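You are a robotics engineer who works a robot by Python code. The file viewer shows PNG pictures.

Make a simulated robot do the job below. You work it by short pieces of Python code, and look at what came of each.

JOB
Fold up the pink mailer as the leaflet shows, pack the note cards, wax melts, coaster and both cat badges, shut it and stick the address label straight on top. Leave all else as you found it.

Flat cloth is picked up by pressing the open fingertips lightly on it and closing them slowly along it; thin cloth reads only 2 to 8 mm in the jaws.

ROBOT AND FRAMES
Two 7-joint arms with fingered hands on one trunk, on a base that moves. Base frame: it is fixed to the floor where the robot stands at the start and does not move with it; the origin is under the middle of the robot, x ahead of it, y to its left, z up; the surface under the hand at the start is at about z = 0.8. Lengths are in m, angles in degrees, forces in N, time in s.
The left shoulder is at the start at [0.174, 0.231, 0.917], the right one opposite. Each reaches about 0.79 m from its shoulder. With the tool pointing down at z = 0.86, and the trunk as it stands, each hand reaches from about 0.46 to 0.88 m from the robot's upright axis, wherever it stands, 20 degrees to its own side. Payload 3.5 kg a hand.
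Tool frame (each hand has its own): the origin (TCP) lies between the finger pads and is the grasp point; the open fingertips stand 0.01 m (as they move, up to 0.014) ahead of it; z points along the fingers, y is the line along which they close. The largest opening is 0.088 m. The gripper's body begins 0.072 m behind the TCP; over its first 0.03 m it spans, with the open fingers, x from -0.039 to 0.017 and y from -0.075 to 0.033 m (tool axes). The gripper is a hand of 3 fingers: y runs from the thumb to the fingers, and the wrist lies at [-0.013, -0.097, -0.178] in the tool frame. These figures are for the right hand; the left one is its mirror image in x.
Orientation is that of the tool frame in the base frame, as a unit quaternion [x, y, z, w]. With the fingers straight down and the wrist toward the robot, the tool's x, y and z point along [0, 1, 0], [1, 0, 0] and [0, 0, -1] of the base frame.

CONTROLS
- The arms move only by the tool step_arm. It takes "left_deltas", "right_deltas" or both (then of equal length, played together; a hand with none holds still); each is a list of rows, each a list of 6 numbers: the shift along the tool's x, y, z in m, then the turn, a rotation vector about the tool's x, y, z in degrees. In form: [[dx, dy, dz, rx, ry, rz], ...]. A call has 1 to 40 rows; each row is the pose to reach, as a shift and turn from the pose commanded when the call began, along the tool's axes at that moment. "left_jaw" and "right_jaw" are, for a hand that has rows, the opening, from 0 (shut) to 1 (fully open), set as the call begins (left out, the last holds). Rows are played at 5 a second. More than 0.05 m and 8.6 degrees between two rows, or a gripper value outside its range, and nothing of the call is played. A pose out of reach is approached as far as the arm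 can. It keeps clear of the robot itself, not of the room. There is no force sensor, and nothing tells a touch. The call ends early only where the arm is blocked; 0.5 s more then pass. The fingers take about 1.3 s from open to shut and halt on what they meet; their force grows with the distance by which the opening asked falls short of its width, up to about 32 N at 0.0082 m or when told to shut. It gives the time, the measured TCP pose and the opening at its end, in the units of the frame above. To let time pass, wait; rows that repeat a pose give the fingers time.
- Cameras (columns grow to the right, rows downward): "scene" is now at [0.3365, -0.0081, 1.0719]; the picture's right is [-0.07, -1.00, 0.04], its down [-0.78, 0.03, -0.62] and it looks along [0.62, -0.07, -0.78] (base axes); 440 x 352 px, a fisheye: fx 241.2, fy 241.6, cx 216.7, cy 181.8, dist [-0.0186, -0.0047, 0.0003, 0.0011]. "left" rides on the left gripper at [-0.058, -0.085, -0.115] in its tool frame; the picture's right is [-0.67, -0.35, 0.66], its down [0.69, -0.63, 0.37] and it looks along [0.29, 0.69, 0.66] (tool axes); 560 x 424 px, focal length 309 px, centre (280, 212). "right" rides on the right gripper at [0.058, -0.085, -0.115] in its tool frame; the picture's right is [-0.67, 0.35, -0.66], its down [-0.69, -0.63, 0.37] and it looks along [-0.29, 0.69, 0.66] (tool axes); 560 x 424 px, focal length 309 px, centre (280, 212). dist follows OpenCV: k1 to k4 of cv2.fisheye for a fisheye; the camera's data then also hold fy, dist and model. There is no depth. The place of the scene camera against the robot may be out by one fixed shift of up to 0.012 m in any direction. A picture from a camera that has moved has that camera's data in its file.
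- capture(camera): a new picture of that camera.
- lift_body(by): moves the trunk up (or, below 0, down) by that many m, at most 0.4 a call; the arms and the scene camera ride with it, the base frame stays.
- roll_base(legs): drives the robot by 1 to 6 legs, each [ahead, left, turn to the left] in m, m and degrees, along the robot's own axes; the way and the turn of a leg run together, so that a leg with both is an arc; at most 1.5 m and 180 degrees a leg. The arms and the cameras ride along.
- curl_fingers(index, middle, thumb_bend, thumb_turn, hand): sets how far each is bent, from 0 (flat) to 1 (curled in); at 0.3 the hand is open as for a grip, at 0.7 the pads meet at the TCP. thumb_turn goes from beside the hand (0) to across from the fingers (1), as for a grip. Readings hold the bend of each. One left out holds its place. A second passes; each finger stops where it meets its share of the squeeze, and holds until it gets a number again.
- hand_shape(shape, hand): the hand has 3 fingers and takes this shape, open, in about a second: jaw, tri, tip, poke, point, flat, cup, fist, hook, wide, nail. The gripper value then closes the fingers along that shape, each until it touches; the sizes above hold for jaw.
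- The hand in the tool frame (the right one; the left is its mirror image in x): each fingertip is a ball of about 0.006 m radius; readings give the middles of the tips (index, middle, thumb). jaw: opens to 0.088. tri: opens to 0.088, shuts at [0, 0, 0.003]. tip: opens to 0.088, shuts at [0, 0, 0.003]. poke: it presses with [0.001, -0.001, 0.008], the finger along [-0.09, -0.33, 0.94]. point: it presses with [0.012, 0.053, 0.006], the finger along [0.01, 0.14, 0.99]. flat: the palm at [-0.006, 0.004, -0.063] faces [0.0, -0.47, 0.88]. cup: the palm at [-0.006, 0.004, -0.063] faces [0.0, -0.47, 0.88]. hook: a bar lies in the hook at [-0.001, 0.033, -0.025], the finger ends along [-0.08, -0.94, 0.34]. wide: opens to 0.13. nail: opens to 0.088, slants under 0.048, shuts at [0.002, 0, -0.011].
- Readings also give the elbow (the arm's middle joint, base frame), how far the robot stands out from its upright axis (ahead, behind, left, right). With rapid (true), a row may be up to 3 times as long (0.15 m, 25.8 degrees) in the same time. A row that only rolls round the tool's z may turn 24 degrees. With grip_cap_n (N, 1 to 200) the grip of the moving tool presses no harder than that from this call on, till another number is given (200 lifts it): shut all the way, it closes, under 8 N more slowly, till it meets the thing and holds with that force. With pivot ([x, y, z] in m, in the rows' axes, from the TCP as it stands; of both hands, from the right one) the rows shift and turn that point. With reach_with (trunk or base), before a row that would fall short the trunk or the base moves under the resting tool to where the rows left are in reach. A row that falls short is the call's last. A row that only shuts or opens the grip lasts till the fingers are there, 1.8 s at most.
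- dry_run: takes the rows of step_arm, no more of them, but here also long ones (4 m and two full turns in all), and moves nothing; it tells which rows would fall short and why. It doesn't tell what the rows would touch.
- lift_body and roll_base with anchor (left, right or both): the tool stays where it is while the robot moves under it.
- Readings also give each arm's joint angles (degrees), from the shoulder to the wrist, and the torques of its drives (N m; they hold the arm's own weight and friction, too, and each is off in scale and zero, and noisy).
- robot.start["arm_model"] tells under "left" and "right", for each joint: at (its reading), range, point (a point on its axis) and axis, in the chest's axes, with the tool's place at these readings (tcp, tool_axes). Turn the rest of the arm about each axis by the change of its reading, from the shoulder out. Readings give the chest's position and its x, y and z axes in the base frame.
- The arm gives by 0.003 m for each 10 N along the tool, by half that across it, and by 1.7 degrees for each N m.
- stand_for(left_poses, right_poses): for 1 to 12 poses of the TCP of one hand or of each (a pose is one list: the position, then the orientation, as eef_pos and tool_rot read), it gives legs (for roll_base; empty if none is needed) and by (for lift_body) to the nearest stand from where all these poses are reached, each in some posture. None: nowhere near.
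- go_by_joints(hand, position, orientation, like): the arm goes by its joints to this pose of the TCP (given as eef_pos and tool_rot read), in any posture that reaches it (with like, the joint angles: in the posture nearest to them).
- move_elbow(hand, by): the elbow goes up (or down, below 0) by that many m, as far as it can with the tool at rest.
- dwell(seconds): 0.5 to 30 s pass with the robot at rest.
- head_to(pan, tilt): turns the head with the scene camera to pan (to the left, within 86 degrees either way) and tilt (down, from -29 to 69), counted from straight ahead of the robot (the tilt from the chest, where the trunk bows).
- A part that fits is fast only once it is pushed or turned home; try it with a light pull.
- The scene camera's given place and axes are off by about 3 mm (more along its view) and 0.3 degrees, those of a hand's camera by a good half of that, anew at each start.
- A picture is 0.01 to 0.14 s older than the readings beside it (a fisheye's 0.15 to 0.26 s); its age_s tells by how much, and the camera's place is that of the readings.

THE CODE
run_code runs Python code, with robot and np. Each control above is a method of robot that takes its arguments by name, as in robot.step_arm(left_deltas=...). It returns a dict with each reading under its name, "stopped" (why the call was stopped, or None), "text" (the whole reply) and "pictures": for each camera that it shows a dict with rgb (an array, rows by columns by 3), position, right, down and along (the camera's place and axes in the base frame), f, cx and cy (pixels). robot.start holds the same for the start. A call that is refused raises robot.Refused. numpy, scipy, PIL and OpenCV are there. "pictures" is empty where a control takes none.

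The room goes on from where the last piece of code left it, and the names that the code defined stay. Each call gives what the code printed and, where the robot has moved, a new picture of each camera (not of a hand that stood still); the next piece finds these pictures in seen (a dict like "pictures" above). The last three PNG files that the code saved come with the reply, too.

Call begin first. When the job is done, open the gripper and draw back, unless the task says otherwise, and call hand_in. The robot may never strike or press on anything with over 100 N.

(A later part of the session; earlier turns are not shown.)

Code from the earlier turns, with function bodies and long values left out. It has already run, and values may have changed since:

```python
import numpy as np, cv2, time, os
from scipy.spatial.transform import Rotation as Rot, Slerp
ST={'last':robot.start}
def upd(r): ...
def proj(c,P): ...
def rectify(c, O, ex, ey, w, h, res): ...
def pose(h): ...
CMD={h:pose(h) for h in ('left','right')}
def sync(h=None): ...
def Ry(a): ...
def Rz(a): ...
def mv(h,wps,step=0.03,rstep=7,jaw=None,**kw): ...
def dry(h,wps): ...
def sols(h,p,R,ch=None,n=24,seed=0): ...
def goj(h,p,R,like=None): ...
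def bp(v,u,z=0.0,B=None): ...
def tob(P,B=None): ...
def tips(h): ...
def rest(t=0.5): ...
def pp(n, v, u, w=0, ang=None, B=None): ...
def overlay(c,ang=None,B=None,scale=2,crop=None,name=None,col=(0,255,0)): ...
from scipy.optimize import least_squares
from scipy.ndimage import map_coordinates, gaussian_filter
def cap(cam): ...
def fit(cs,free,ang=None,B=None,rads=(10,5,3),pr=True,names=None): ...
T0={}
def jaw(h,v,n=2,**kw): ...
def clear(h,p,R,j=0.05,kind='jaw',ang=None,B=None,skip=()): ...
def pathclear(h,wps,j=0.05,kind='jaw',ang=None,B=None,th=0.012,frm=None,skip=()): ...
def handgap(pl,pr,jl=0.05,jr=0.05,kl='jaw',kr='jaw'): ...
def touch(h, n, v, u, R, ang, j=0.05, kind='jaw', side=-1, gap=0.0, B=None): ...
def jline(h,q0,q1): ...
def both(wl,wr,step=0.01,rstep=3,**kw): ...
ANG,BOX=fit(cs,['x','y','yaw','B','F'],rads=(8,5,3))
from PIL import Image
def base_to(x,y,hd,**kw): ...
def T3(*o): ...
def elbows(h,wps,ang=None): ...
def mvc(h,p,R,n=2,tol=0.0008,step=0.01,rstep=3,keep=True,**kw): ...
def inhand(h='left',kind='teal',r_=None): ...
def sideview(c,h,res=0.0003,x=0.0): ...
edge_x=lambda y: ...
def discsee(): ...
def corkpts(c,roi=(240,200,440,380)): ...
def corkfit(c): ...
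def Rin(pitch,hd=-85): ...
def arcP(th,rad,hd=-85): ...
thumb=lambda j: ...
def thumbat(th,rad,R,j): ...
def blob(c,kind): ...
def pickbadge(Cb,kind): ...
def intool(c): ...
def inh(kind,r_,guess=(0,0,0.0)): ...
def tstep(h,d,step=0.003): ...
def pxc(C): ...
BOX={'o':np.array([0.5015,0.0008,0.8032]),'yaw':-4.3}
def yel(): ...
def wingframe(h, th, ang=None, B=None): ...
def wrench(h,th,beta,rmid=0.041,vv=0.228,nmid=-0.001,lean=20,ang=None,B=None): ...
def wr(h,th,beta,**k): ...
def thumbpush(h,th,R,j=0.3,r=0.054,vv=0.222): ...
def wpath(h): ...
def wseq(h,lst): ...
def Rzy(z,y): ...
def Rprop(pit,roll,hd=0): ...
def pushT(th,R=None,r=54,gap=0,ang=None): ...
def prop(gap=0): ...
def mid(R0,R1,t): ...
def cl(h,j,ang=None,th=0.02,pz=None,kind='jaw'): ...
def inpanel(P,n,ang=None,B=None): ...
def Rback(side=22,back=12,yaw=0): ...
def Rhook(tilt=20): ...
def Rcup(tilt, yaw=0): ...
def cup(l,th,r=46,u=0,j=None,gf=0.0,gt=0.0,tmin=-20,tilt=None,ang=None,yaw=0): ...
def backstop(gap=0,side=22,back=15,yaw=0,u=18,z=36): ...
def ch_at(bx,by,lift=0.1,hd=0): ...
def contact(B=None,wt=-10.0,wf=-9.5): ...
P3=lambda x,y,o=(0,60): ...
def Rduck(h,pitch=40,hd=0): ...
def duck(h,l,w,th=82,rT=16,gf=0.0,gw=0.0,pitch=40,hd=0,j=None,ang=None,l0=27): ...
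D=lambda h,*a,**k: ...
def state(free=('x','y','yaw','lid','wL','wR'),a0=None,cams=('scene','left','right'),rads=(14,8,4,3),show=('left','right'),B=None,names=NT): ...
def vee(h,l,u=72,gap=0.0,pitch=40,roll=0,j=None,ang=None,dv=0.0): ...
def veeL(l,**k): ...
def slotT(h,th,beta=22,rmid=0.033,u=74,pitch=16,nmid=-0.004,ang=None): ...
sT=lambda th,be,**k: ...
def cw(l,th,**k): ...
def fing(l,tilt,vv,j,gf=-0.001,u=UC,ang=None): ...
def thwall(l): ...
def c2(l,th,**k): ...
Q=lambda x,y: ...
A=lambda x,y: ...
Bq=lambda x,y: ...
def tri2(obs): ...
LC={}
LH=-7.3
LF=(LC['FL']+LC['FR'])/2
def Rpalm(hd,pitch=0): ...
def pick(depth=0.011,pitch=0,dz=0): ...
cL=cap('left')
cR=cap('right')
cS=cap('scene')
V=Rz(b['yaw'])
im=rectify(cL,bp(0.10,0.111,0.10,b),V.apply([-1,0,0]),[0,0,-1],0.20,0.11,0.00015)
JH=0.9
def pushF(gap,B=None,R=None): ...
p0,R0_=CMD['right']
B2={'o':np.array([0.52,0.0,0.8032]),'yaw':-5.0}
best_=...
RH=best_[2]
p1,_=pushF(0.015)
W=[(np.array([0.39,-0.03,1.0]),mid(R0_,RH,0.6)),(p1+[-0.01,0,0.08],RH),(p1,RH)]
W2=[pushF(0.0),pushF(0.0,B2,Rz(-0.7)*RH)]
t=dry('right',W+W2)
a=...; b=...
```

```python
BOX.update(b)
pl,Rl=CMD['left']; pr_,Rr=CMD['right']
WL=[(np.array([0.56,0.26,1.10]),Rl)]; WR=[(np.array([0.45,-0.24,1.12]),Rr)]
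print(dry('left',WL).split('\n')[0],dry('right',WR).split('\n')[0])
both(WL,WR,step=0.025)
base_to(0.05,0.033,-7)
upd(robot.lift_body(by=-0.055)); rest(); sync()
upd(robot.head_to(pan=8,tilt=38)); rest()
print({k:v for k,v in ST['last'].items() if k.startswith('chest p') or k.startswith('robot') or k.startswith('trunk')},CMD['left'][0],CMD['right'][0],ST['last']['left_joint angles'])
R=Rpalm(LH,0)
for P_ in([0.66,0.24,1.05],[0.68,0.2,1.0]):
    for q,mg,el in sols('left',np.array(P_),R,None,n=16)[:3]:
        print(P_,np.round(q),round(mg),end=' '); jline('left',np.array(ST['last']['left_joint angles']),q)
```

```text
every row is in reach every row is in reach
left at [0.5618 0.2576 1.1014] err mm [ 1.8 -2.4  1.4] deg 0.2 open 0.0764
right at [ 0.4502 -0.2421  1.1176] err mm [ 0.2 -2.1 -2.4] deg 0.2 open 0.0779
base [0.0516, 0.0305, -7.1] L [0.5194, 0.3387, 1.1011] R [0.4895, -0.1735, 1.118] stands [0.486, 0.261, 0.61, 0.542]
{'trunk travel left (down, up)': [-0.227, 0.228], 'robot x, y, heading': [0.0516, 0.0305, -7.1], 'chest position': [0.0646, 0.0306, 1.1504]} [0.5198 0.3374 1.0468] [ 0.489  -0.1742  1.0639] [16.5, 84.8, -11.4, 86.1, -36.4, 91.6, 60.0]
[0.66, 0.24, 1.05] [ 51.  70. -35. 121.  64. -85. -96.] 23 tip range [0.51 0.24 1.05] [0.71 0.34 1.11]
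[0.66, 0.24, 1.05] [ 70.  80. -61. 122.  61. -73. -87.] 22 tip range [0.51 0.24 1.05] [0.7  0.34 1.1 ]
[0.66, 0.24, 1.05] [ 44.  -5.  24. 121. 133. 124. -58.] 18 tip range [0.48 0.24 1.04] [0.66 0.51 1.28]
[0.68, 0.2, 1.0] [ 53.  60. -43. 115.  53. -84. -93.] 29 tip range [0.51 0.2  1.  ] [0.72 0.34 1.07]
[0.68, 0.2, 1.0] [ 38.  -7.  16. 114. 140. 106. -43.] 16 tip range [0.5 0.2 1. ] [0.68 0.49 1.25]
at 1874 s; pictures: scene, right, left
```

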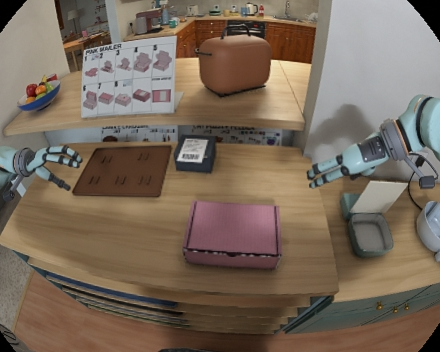

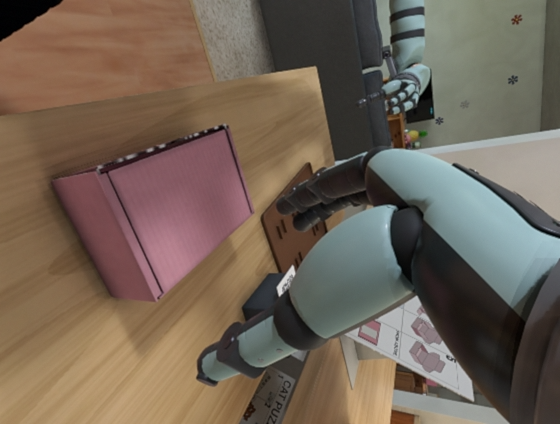

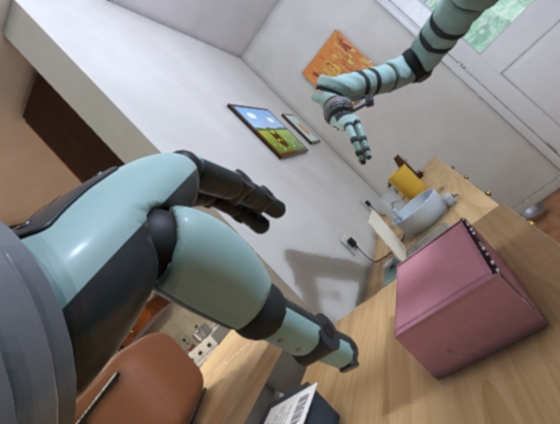

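```python
goj('left',np.array([0.68,0.2,1.0]),Rpalm(LH,0),like=[53,60,-43,115,53,-84,-93]); rest(); sync()
cA=cap('left')
W=[pick(-0.03,0,0.07),pick(-0.022,0,0.0)]
pathclear('left',W,0.4,th=0.04,skip=('printer',)); t=dry('left',W+[pick()]); print(t.split('\n')[0]); elbows('left',W+[pick()])
if t.startswith('every'):
    mv('left',W[:1],step=0.02,jaw=0.4); rest(); cB=cap('left')
    def labdraw(c,C,scale=2,name=None):
        im=cv2.resize(c['rgb'],None,fx=scale,fy=scale,interpolation=cv2.INTER_CUBIC)
        uv=(proj(c,np.array(C))+.5)*scale-.5
        cv2.polylines(im,[(uv*8).astype(np.int32)],True,(255,0,0),1,cv2.LINE_AA,3)
        if name: Image.fromarray(im).save(name)
        return im
    CL=[LC[k] for k in('FL','FR','BR','BL')]
    Image.fromarray(np.hstack([labdraw(cA,CL,1.7),labdraw(cB,CL,1.7)])).save('a.png')
```

```text
left [0.6787, 0.1997, 1.0001] [53.7, 62.1, -44.6, 116.4, 53.5, -83.5, -91.4] None
left n=18 flange/SL:26@17 flange/sL:26@17 palm/SL:26@17 flange/B:28@17 palm/B:28@17 index/table:29@17 middle/table:29@17 palm/eBL:29@17 flange/IL:29@17 palm/sL:29@17 flange/eBL:30@17 flange/lid:32@17 flange/wL:32@17 palm/IL:33@17 palm/lid:34@17 palm/wL:35@17 wrist/SL:36@17 wrist/sL:36@17 wrist/IL:39@17
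every row is in reach
left elbow zmin 1.015 end [0.4  0.36 1.03] margin 29 err 0.000 [ 62.  40. -62.  81.  34. -63. -93.] ('table', 123) ('SL', 50)
left at [0.7192 0.1326 0.9458] err mm [ 2.9  2.9 -0.8] deg 0.0 open 0.0358
at 1881 s; pictures: scene, left, a.png
```

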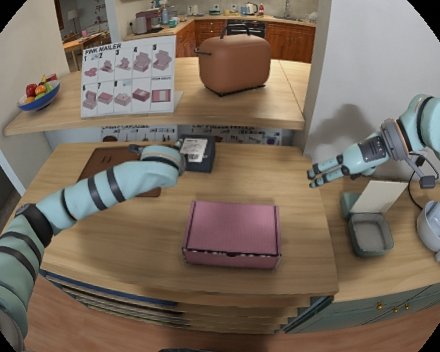

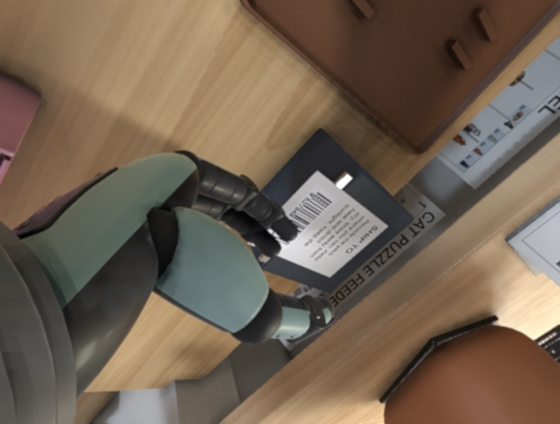

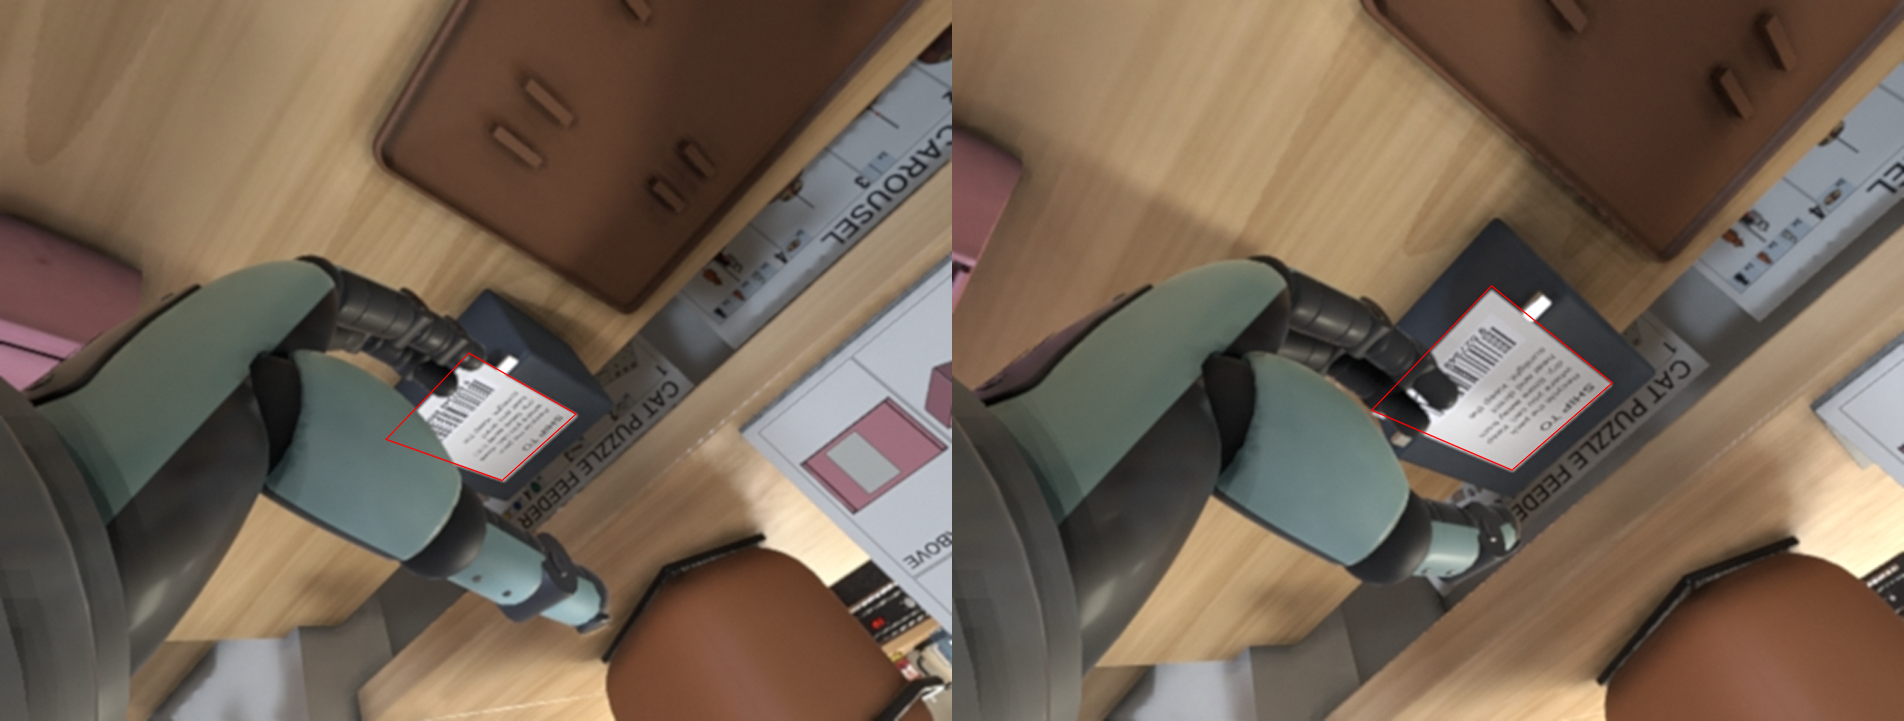

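```python
mv('left',W[1:],step=0.012)
mvc('left',*pick(-0.018),n=1,keep=False)
mvc('left',*pick(0.011),n=2,step=0.006)
cL=cap('left'); cR=cap('right')
print(np.round([Rz(-LH).apply(t-LF)*1000 for t in tips('left')],1))
labdraw(cL,CL,2.5,'a.png');
```

```text
left at [0.7261 0.1312 0.8767] err mm [1.9 2.5 0.1] deg 0.0 open 0.036
left at [0.7272 0.1272 0.8762] err [-1.  -1.  -0.4] off [-0.8 -1.1  0.1] deg 0.2
left at [0.7564 0.1246 0.8773] err [-0.5  0.1  0.7] off [-1.4 -1.7  1. ] deg 0.0
[[ 10.3   4.8 -23.1]
 [  9.9  -8.7 -23.3]
 [  9.4  -0.1  26.1]]
at 1887 s; pictures: scene, left, a.png
```

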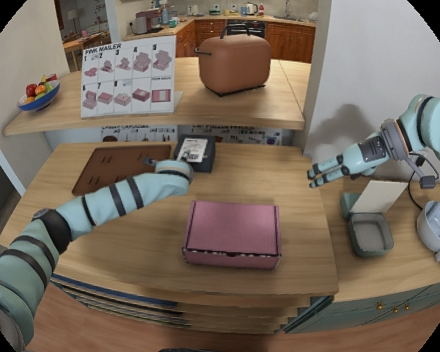

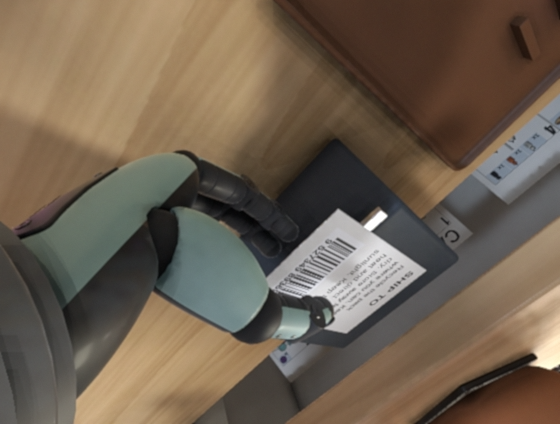

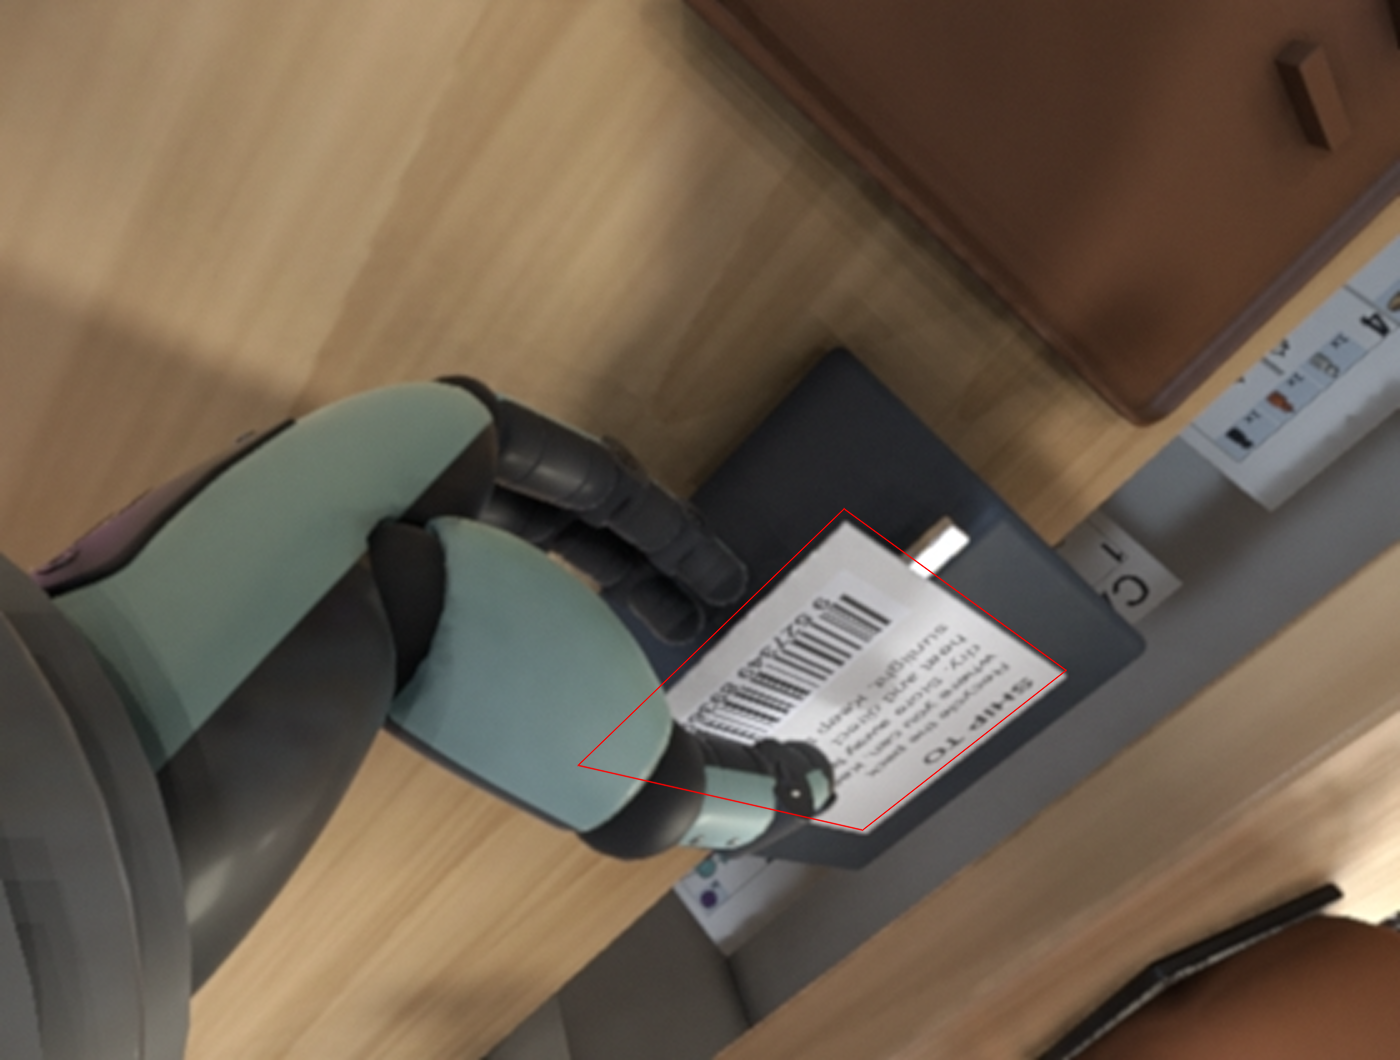

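```python
mvc('left',*pick(0.0135,dz=-0.0003),n=1,step=0.004)
jaw('left',0.15,n=3,grip_cap_n=6)
print(np.round([Rz(-LH).apply(t-LF)*1000 for t in tips('left')],1))
c1=cap('left')
T0['left']=np.array(ST['last']['left_joint torques']) if 'left_joint torques' in ST['last'] else T0.get('left')
r=jaw('left',0.0,n=6,grip_cap_n=6); print(r['left_opening'])
print(np.round([Rz(-LH).apply(t-LF)*1000 for t in tips('left')],1))
c2_=cap('left')
Image.fromarray(np.hstack([labdraw(c1,CL,3)[450:1150,600:1450],labdraw(c2_,CL,3)[450:1150,600:1450]])).save('a.png')
print([k for k in ST['last'] if k.startswith('left')])
```

```text
left at [0.7595 0.1239 0.8771] err [ 0.1 -0.3  0.8] off [-1.4 -1.7  1. ] deg 0.1
[[ 13.3   4.7 -12.1]
 [ 14.7  -9.1 -13.1]
 [ 13.4  -0.4  14.9]]
0.0
[[ 13.9   4.4  -3.2]
 [ 14.4 -10.5  -3.5]
 [ 12.9  -0.4   5.4]]
['left_eef_pos', 'left_tool_rot', 'left_opening', 'left_shape', 'left_bend', 'left_fingertips', 'left_joint angles', 'left_joint torques', 'left_elbow', "left joints allow a turn about the tool's z of", 'left hand out of reach, approached as far as the arm can']
at 1893 s; pictures: scene, left, a.png
```

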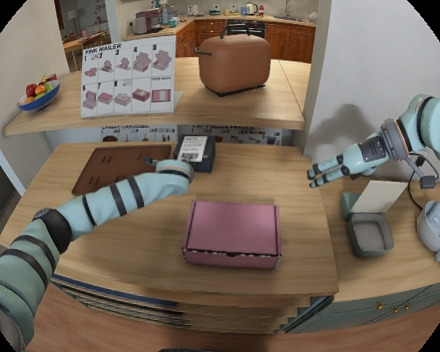

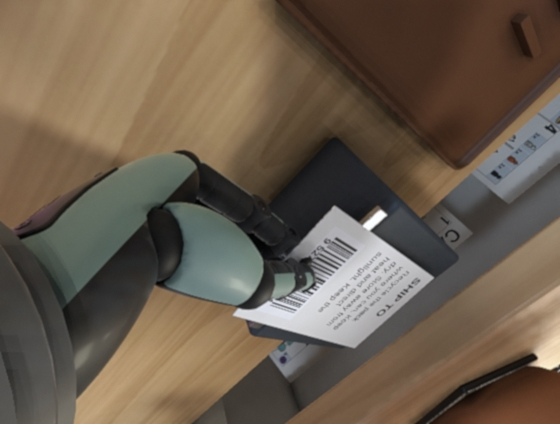

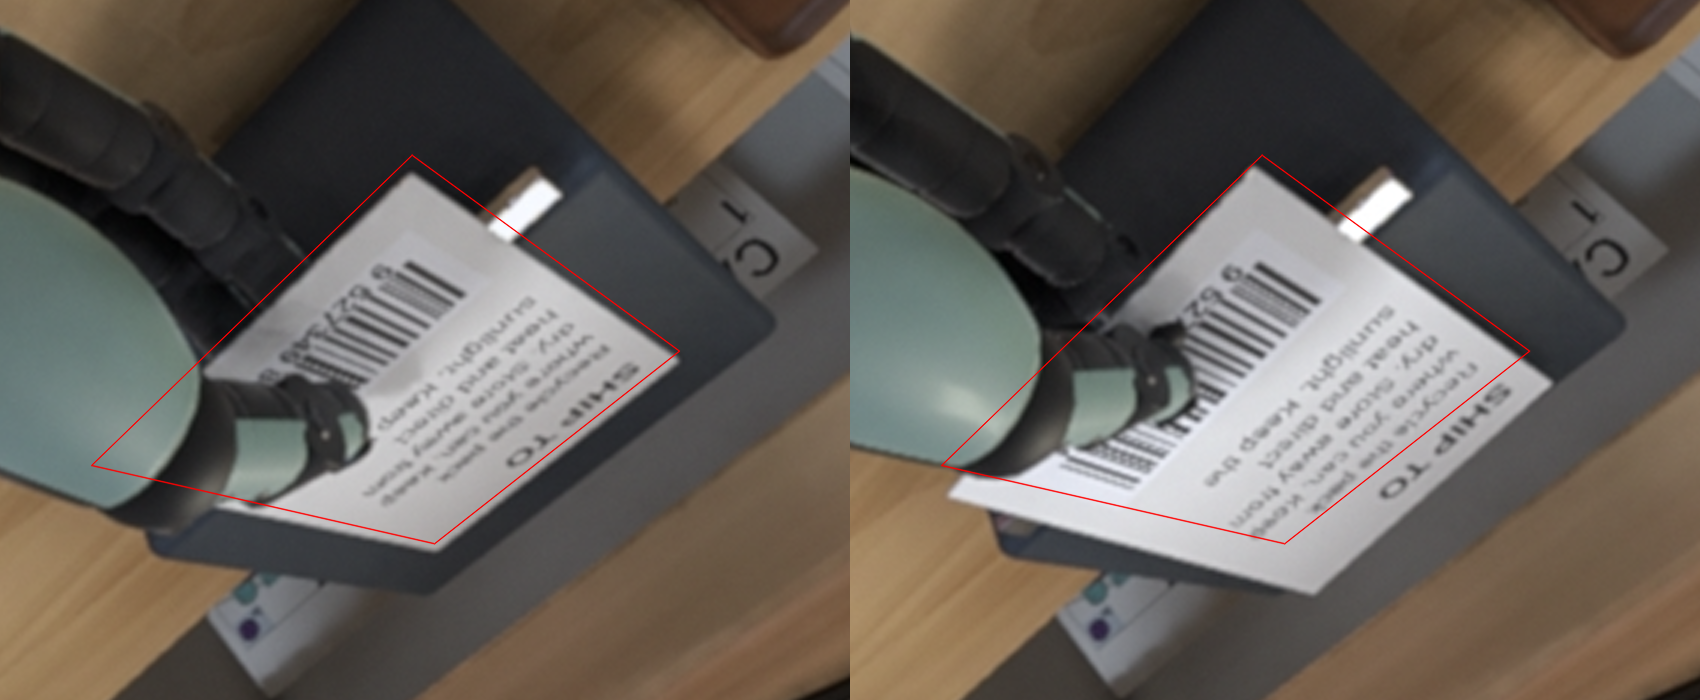

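```python
LW,LLn=0.076,0.114
LM=np.array([[0,LW/2,0],[0,-LW/2,0],[LLn,-LW/2,0],[LLn,LW/2,0]])  # FL FR BR BL; x toward the far end, y left, z up
def labfit(obs,p0,R0):
    def un(x): return p0+x[:3]/1000,Rot.from_rotvec(np.radians(x[3:]))*R0
    def f(x):
        p,R=un(x); return np.r_[np.concatenate([proj(c,p+R.apply(LM[i]))-np.array(uv) for c,i,uv in obs]),x*0.003]
    s=least_squares(f,np.zeros(6)); return (*un(s.x),np.round(s.fun[:-6],1))
def labedges(c,p,R,rad=5):
    img=c['rgb'].astype(float); g=img.min(2); out=[]
    for i in range(4):
        A_,B_=LM[i],LM[(i+1)%4]
        for t in np.linspace(0.04,0.96,30):
            X=A_+(B_-A_)*t; uv=proj(c,p+R.apply(X)); ut=proj(c,p+R.apply(X+(B_-A_)*0.01))-uv; ut/=np.linalg.norm(ut); n=np.array([ut[1],-ut[0]])
            if n@(proj(c,p+R.apply(LM.mean(0)))-uv)>0: n=-n
            ds=np.arange(-rad-2,rad+2.01,0.25); ln=uv+ds[:,None]*n
            if ln.min()<1 or ln[:,0].max()>img.shape[1]-2 or ln[:,1].max()>img.shape[0]-2: continue
            v=map_coordinates(g,[ln[:,1],ln[:,0]],order=1); d=v[:-8]-v[8:]; k=d.argmax()
            if k<4 or k>len(d)-5: continue
            hi,lo=v[k-3],v[k+11]
            col=np.array([map_coordinates(img[...,j],[[ln[k-3,1]],[ln[k-3,0]]],order=1)[0] for j in range(3)])
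            if hi-lo<35 or hi<120 or col.max()-col.min()>25: continue
            seg=v[k-3:k+12]; j=np.argmax(seg<(hi+lo)/2); s_=ds[k-3+j-1]+0.25*(seg[j-1]-(hi+lo)/2)/(seg[j-1]-seg[j])
            out.append((i,X,uv+s_*n,n))
    return out
def labref(cs,p0,R0,rads=(6,3),flat=None,pr=True):
    p,R=p0,R0
    for rad in rads:
        E=[(c,labedges(c,p,R,rad)) for c in cs]; pa,Ra=p,R
        def un(x):
            if flat is not None: return np.r_[pa[:2]+x[:2]/1000,flat],Rz(x[5])*Ra
            return pa+x[:3]/1000,Rot.from_rotvec(np.radians(x[3:]))*Ra
        def res(x):
            p_,R_=un(x); return np.concatenate([((proj(c,p_+R_.apply(np.array([e[1] for e in es])))-np.array([e[2] for e in es]))*np.array([e[3] for e in es])).sum(1) for c,es in E if es])
        s=least_squares(lambda x:np.r_[res(x),x*0.01],np.zeros(6),loss='soft_l1',f_scale=0.3); p,R=un(s.x)
    if pr: print('edges',[[sum(e[0]==i for e in es) for i in range(4)] for c,es in E],'res %.2f'%np.median(np.abs(res(s.x))))
    return p,R
def inhand(p,R,st=None):
    P_,R_=pose('left'); return R_.inv().apply(p-P_),R_.inv()*R
def labshow(p,R):
    print('label front mid',np.round(p,4),'yaw,pitch(down),roll',np.round(R.as_euler('ZYX',degrees=True),1),'corner z',np.round((p+R.apply(LM))[:,2],4))
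Z=lambda x,y:((600+x)/3-.33,(450+y)/3-.33)
p_,R_,res=labfit([(c2_,0,Z(404,167)),(c2_,3,Z(703,383)),(c2_,2,Z(463,596)),(c2_,1,Z(98,497))],LF,Rz(LH)); print(res); labshow(p_,R_)
p_,R_=labref([c2_],p_,R_); labshow(p_,R_)
print('tips in label',np.round([R_.inv().apply(t-p_)*1000 for t in tips('left')],1))
p1_,R1_=labref([c1],LF,Rz(LH)); labshow(p1_,R1_)
LH_=inhand(p_,R_)
```

```text
[ 0.1  0.  -0.3  0.1  0.4 -0.1 -0.2 -0.1]
label front mid [0.7503 0.1233 0.8785] yaw,pitch(down),roll [-6.7 -4.7 -4.1] corner z [0.8758 0.8812 0.8906 0.8852]
edges [[13, 30, 30, 28]] res 0.05
label front mid [0.7491 0.1238 0.879 ] yaw,pitch(down),roll [-6.7 -4.6 -3.8] corner z [0.8765 0.8815 0.8906 0.8856]
tips in label [[13.2  6.4 -6.2]
 [13.4 -8.4 -7.5]
 [12.8  1.1  2.1]]
edges [[17, 22, 30, 28]] res 0.04
label front mid [0.7488 0.124  0.8784] yaw,pitch(down),roll [-7.1 -0.1  0.1] corner z [0.8785 0.8784 0.8786 0.8787]
at 1893 s; pictures: none, as the robot has not moved
```

```python
def labnow(pr=True,show=None):
    global LH_
    c=cap('left'); P_,Rh=pose('left'); p,R=labref([c],P_+Rh.apply(LH_[0]),Rh*LH_[1],rads=(8,4,2),pr=pr); old=LH_; LH_=inhand(p,R)
    if pr:
        labshow(p,R); print('in hand',np.round(LH_[0]*1000,1),'change mm',np.round((LH_[0]-old[0])*1000,1),'deg',np.round(np.degrees((old[1].inv()*LH_[1]).as_rotvec()),1))
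    if show: labdraw(c,p+R.apply(LM),2,show)
    return p,R,c
p0,R0_=CMD['left']
mv('left',[(p0+[-0.004,0.0005,0.008],R0_),(p0+[-0.015,0.002,0.025],R0_)],step=0.003); rest()
p_,R_,c=labnow()
rest(3)
p_,R_,c=labnow(show='a.png'); print(ST['last']['left_opening'])
```

```text
left at [0.7453 0.1259 0.9017] err mm [ 2.3  1.4 -0.6] deg 0.1 open 0.0
edges [[13, 30, 30, 30]] res 0.05
label front mid [0.7351 0.1265 0.9025] yaw,pitch(down),roll [-6.6 -4.7 -3.6] corner z [0.9002 0.9049 0.9142 0.9094]
in hand [  0.6  -0.7 -10.2] change mm [-0.8  1.1  0.1] deg [ 0.2 -0.  -0.3]
edges [[13, 30, 30, 30]] res 0.06
label front mid [0.7351 0.1264 0.9025] yaw,pitch(down),roll [-6.6 -4.7 -3.6] corner z [0.9002 0.9049 0.9141 0.9094]
in hand [  0.7  -0.7 -10.2] change mm [0.2 0.  0. ] deg [ 0.  -0.   0.5]
0.0
at 1899 s; pictures: scene, left, a.png
```

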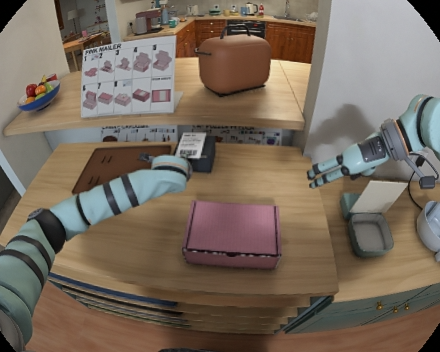

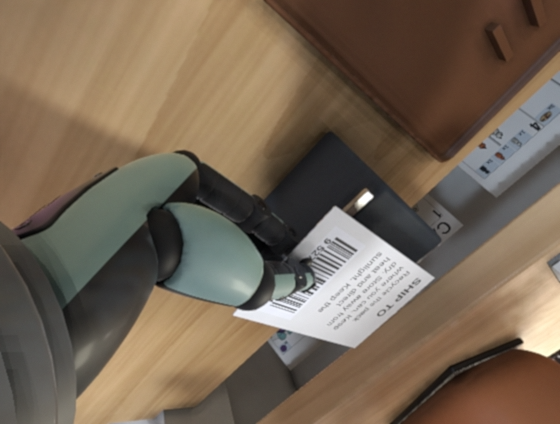

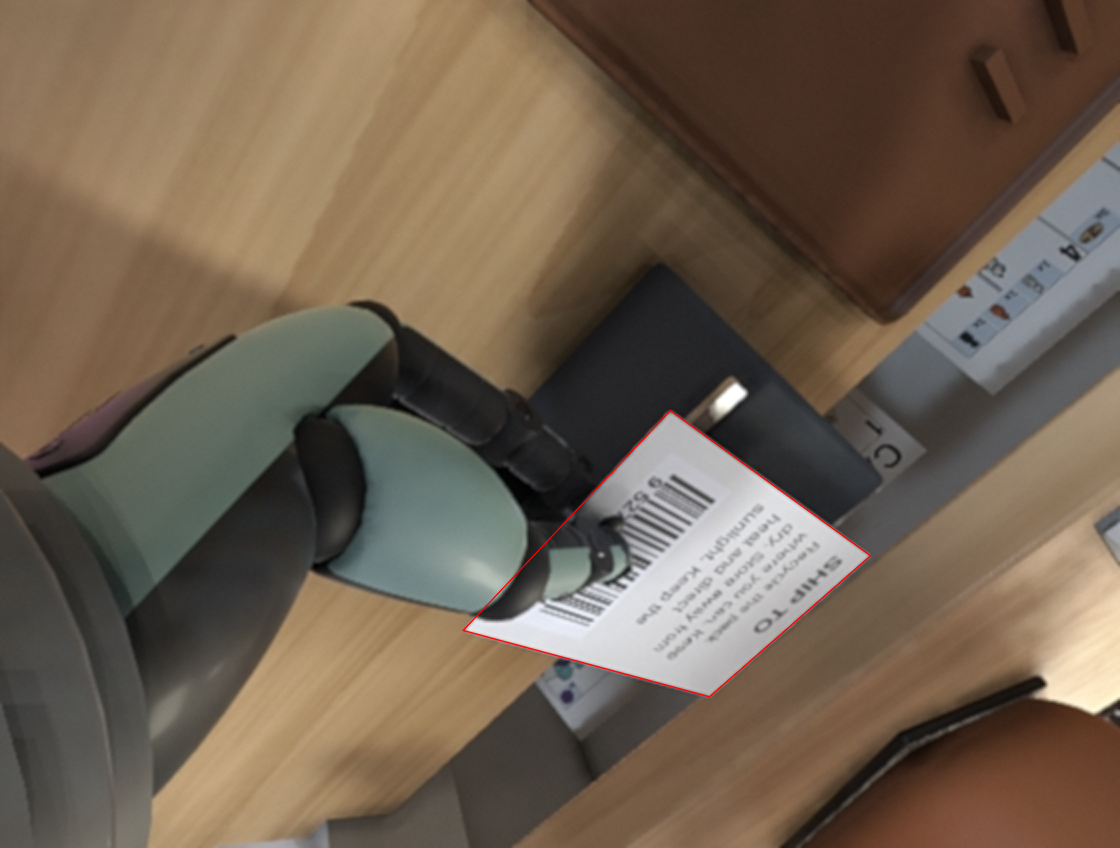

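```python
print(ST['last']['left_bend'])
ZL=pp('lid',200,0,-3)[2]; print('lid top',ZL, pp('lid',142,0,-3)[2],pp('lid',277,0,-3)[2], tob(pp('lid',142,0,-3)),tob(pp('lid',277,0,-3)))
VT,UT=0.002,-0.019
def lay(al,dz=0.0,B=None):
    B=B or BOX; RL=Rz(B['yaw'])*Ry(al); far=bp(VT+LLn/2,UT,0,B); far[2]=ZL+dz
    pL=far-RL.apply([LLn,0,0]); Rh=RL*LH_[1].inv(); return pL-Rh.apply(LH_[0]),Rh
for al in(10,12,14,16):
    p,R=lay(al); print(al,np.round(p,4),'hand pitch %.1f'%np.degrees(-np.arcsin(R.apply([0,0,1])[2])),end=' '); cl('left',0.0,ANG,0.015,(p,R))
p0,R0_=CMD['left']
W=[(p0+[-0.06,0,0.04],R0_),(np.array([0.58,0.05,0.965]),lay(6)[1]),lay(14,0.035)]
print(dry('left',W+[lay(14)]).split('\n')[0]); pathclear('left',W,0.0,th=0.03); elbows('left',W+[lay(14)])
print([handgap(w,CMD['right'],0,0.9) for w in W])
```

```text
[0.7, 0.71, 0.7, 1.0]
lid top 0.8761749847232156 0.8761749847232156 0.8761749847232156 [ 0.0709 -0.      0.073 ] [-0.0641 -0.      0.073 ]
10 [ 0.4774 -0.0115  0.8927] hand pitch 14.8 left middle/F:-8 index/F:-8 middle/lid:-6 middle/T:-6 index/lid:-6 index/T:-5 middletip/lid:-0 indextip/lid:1 middletip/T:9 indextip/T:10
12 [ 0.478  -0.0115  0.8963] hand pitch 16.8 left middle/F:-5 index/F:-5 middle/lid:-2 middle/T:-2 index/lid:-1 index/T:-1 middletip/lid:4 indextip/lid:5 middletip/T:11 indextip/T:12
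14 [ 0.4788 -0.0116  0.8998] hand pitch 18.8 left middle/F:-1 index/F:0 middle/lid:2 middle/T:2 index/lid:3 index/T:3 middletip/lid:7 indextip/lid:8 middletip/T:14
16 [ 0.4797 -0.0117  0.9033] hand pitch 20.8 left middle/F:4 index/F:4 middle/lid:6 middle/T:6 index/lid:7 index/T:7 middletip/lid:11 indextip/lid:12
every row is in reach
left n=34 indextip/printer:7@0 middletip/printer:7@0 index/printer:11@0 middle/printer:12@0 thumbtip/printer:19@0
left elbow zmin 1.017 end [0.45 0.23 1.15] margin 23 err 0.000 [  95.   26.  -95.  119.   83. -108.  -27.] ('table', 149) ('SL', 75)
[(207, 'wrist', 'middle'), (121, 'wrist', 'index'), (106, 'wrist', 'index')]
at 1899 s; pictures: scene
```

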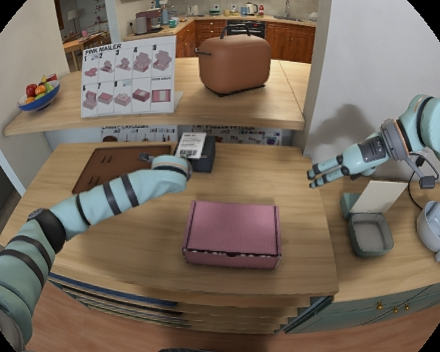

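```python
W[-1]=lay(16.5,0.035)
r=mv('left',W,step=0.015,rstep=3); rest()
p_,R_,cL=labnow(); cR=cap('right'); cS=cap('scene')
def lidview(c,B=None,z=None,res=0.0004,lab=None):
    B=B or BOX; z=ZL if z is None else z; V=Rz(B['yaw']); O=bp(0.10,0.13,0,B); O[2]=z
    im=rectify(c,O,V.apply([0,-1,0]),V.apply([-1,0,0]),0.26,0.20,res).copy()
    f=lambda v,u:(int(round((0.13-u)/res*8)),int(round((0.10-v)/res*8)))
    for v0,v1,u0,u1,col in((-0.0656,0.0724,-0.098,0.098,(0,255,0)),(VT-LLn/2,VT+LLn/2,UT-LW/2,UT+LW/2,(0,0,255))):
        cv2.polylines(im,[np.array([f(v0,u0),f(v0,u1),f(v1,u1),f(v1,u0)],np.int32)],True,col,1,cv2.LINE_AA,3)
    return im
Image.fromarray(np.hstack([lidview(c) for c in(cL,cR,cS)])).save('a.png')
```

```text
left at [ 0.4802 -0.0102  0.9379] err mm [ 0.3  1.5 -1.3] deg 0.5 open 0.0
edges [[12, 28, 30, 30]] res 0.05
label front mid [ 0.4718 -0.0113  0.9416] yaw,pitch(down),roll [-7.2 14.6 -1.9] corner z [0.9403 0.9428 0.9141 0.9116]
in hand [ 1.7 -0.4 -9.2] change mm [1.  0.4 1. ] deg [-1.5 -1.8 -2.7]
at 1905 s; pictures: scene, left, a.png
```

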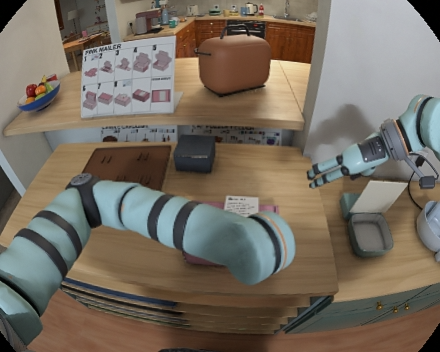

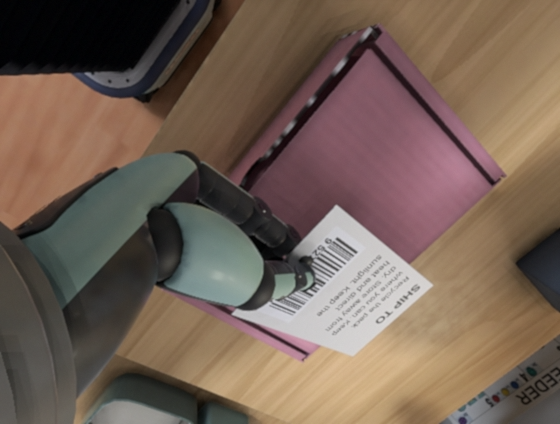

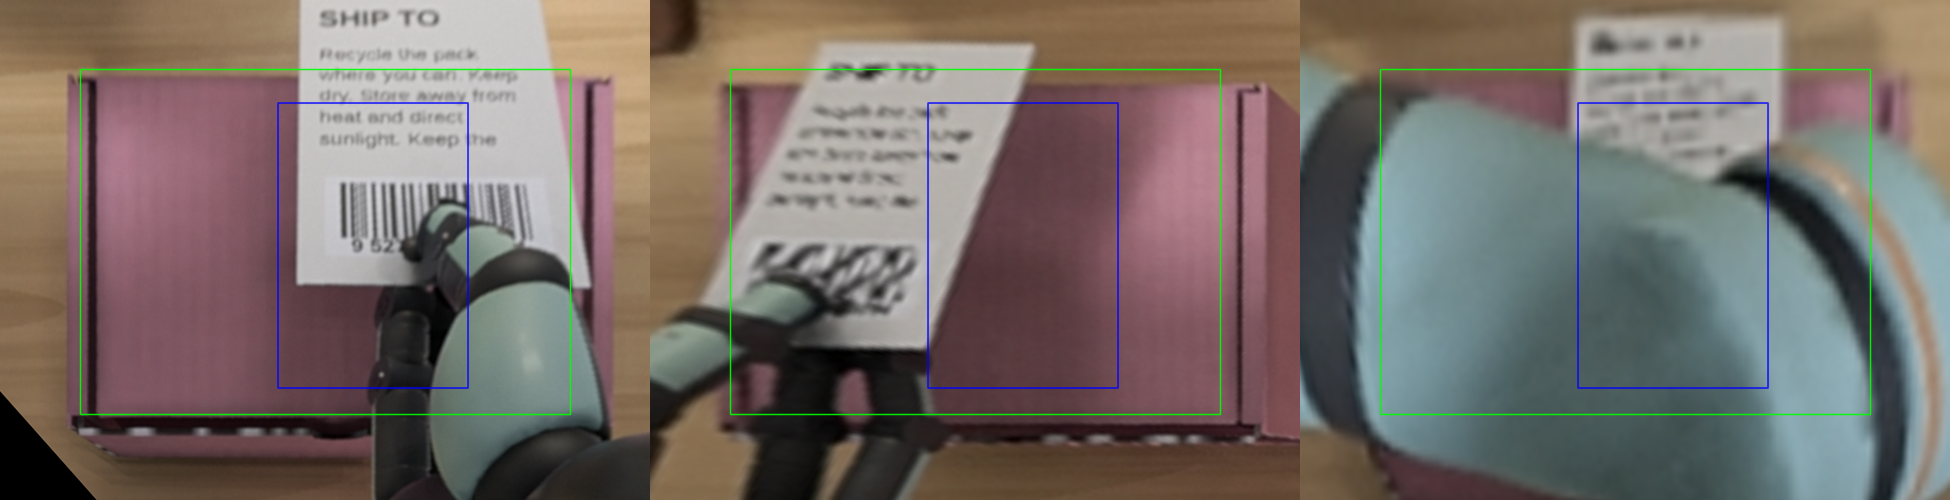

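```python
BOX['o']=bp(-0.0018,-0.0062,0); BOX['yaw']=-5.0
rest(2); p_,R_,cL=labnow()
def labinbox(p,R):
    C=p+R.apply(LM); Cb=np.array([tob(c) for c in C]); e=R.as_euler('ZYX',degrees=True)
    print('corners v,u,h',np.round(np.c_[Cb[:,:2],C[:,2]-ZL]*1000,1).tolist(),'yaw rel %.1f tilt %.1f roll %.1f'%(e[0]-BOX['yaw'],e[1],e[2]))
mvc('left',*lay(16.0,0.011),n=1,keep=False,step=0.005,rstep=1.5)
p_,R_,cL=labnow(); labinbox(p_,R_); cR=cap('right')
pr2,Rr2=labref([cR],p_,R_,rads=(8,4,2)); labinbox(pr2,Rr2)
cl('left',0.0,ANG,0.03)
Image.fromarray(np.hstack([lidview(c,res=0.0003) for c in(cL,cR)])).save('a.png')
```

```text
edges [[12, 28, 30, 30]] res 0.05
label front mid [ 0.4719 -0.0112  0.9415] yaw,pitch(down),roll [-7.2 14.6 -1.9] corner z [0.9403 0.9428 0.9141 0.9116]
in hand [ 1.6 -0.4 -9.1] change mm [-0.1  0.   0.1] deg [-0. -0. -0.]
left at [ 0.4758 -0.0154  0.9144] err [-0.6  0.8 -0.5] off [-1.9  2.   0.4] deg 0.2
edges [[12, 30, 30, 30]] res 0.04
label front mid [ 0.4669 -0.0162  0.9198] yaw,pitch(down),roll [-2.2 16.2  1.7] corner z [0.9208 0.9187 0.887  0.8891]
in hand [  1.   -1.7 -10.2] change mm [-0.6 -1.3 -1.2] deg [0.8 0.4 2.6]
corners v,u,h [[-53.4, 20.1, 44.7], [-50.2, -55.8, 42.5], [59.1, -50.4, 10.8], [56.0, 25.5, 12.9]] yaw rel 2.8 tilt 16.2 roll 1.7
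edges [[11, 30, 30, 29]] res 0.05
corners v,u,h [[-57.4, 16.4, 45.7], [-54.0, -59.4, 43.1], [55.2, -53.4, 10.9], [51.8, 22.4, 13.4]] yaw rel 3.1 tilt 16.4 roll 2.0
left middle/F:15 index/F:17 middle/lid:18 middle/T:18 index/lid:19 index/T:19 middletip/lid:22 indextip/lid:23 middletip/T:26 indextip/T:27 middletip/F:29 indextip/F:30
at 1910 s; pictures: scene, left, a.png
```

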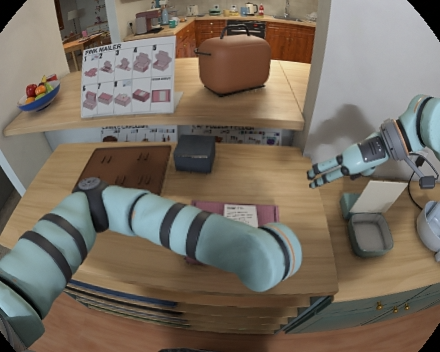

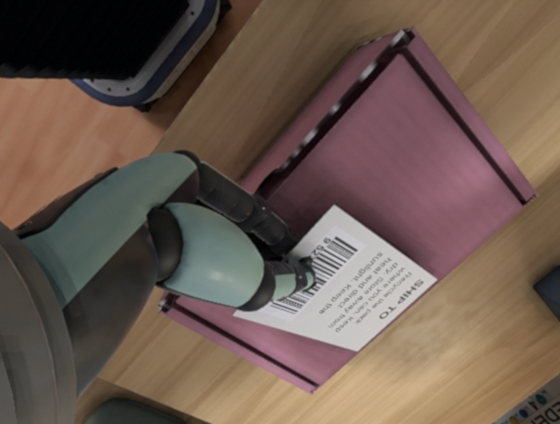

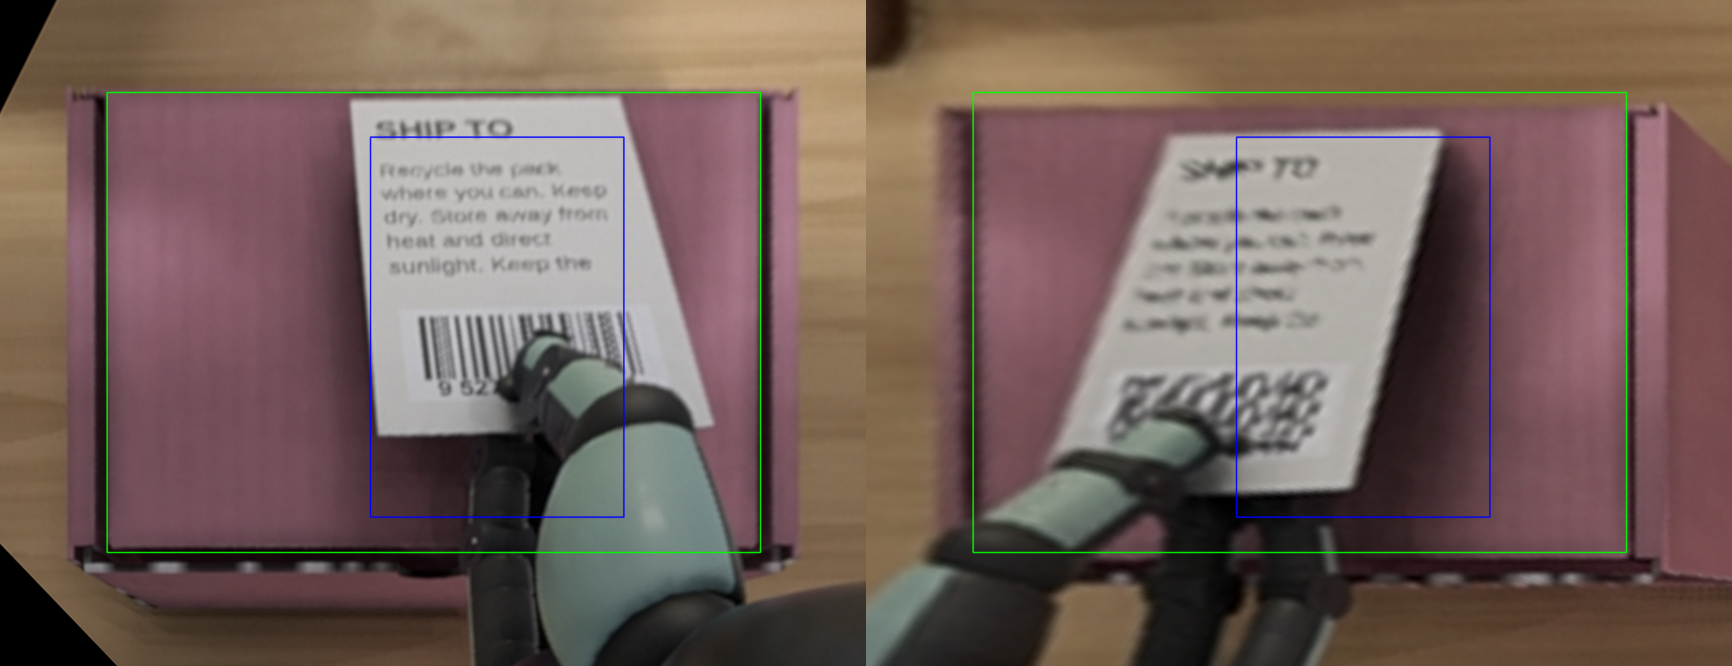

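```python
def correct(al,dz,g=1.0):
    global p_,R_,cL
    RL=Rz(BOX['yaw'])*Ry(al); far=bp(VT+LLn/2,UT,0); far[2]=ZL+dz
    far0=p_+R_.apply([LLn,0,0]); dR=Rot.from_rotvec((RL*R_.inv()).as_rotvec()*g); pc,Rc=CMD['left']
    pn=far0+(far-far0)*g+dR.apply(pc-far0)
    mv('left',(pn,dR*Rc),step=0.002,rstep=0.6,quiet=True); rest()
    p_,R_,cL=labnow(pr=False); labinbox(p_,R_)
for i in range(3): correct(16,0.009,0.8)
```

```text
corners v,u,h [[-51.7, 20.0, 39.0], [-48.9, -55.8, 42.0], [60.5, -53.0, 9.9], [57.6, 22.9, 6.9]] yaw rel 1.5 tilt 16.3 roll -2.4
corners v,u,h [[-51.2, 19.4, 39.7], [-50.8, -56.6, 40.4], [58.4, -56.4, 8.0], [58.1, 19.6, 7.3]] yaw rel 0.1 tilt 16.5 roll -0.5
corners v,u,h [[-52.7, 18.8, 40.7], [-53.0, -57.2, 41.2], [56.5, -57.9, 9.4], [56.8, 18.1, 9.0]] yaw rel -0.4 tilt 16.2 roll -0.4
at 1914 s; pictures: scene, left
```

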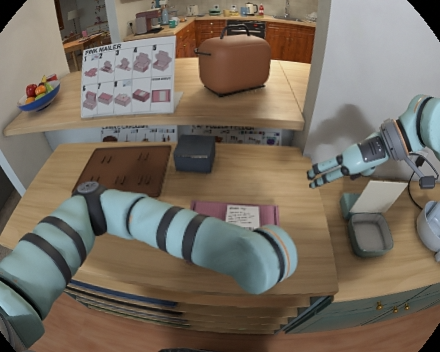

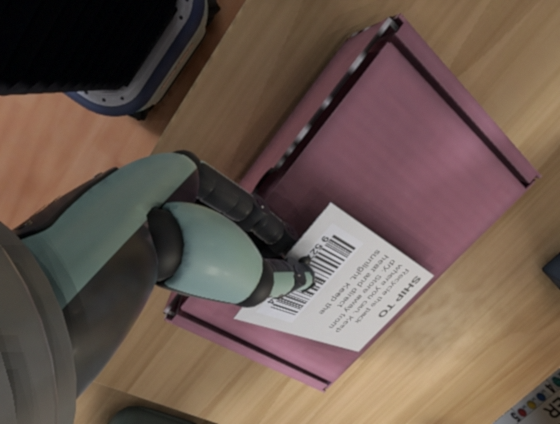

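```python
for dz in(0.004,0.0025):
    correct(16,dz,0.9)
print('tips in label',np.round([R_.inv().apply(t-p_)*1000 for t in tips('left')],1)); cl('left',0.0,ANG,0.03)
cR=cap('right'); pr2,Rr2=labref([cR],p_,R_,rads=(8,4,2)); labinbox(pr2,Rr2)
Image.fromarray(np.hstack([lidview(c,res=0.0003) for c in(cL,cR)])).save('a.png')
```

```text
corners v,u,h [[-47.4, 18.7, 35.2], [-46.8, -57.3, 35.5], [62.8, -56.5, 4.0], [62.1, 19.5, 3.7]] yaw rel 0.4 tilt 16.1 roll -0.2
corners v,u,h [[-51.7, 18.9, 35.0], [-51.7, -57.1, 35.3], [57.8, -57.3, 3.5], [57.8, 18.7, 3.2]] yaw rel -0.1 tilt 16.2 roll -0.3
tips in label [[11.9  6.6 -7.6]
 [10.6 -7.5 -7.7]
 [11.9  0.8  2. ]]
left middle/F:7 index/F:9 middle/lid:9 middle/T:9 index/lid:11 index/T:11 middletip/lid:14 indextip/lid:16 middletip/T:17 indextip/T:19 middletip/F:21 indextip/F:23 thumbtip/lid:29
edges [[11, 30, 30, 29]] res 0.05
corners v,u,h [[-56.0, 14.9, 36.3], [-55.9, -61.1, 36.0], [53.5, -60.8, 3.8], [53.4, 15.2, 4.1]] yaw rel 0.1 tilt 16.4 roll 0.3
at 1917 s; pictures: scene, left, a.png
```

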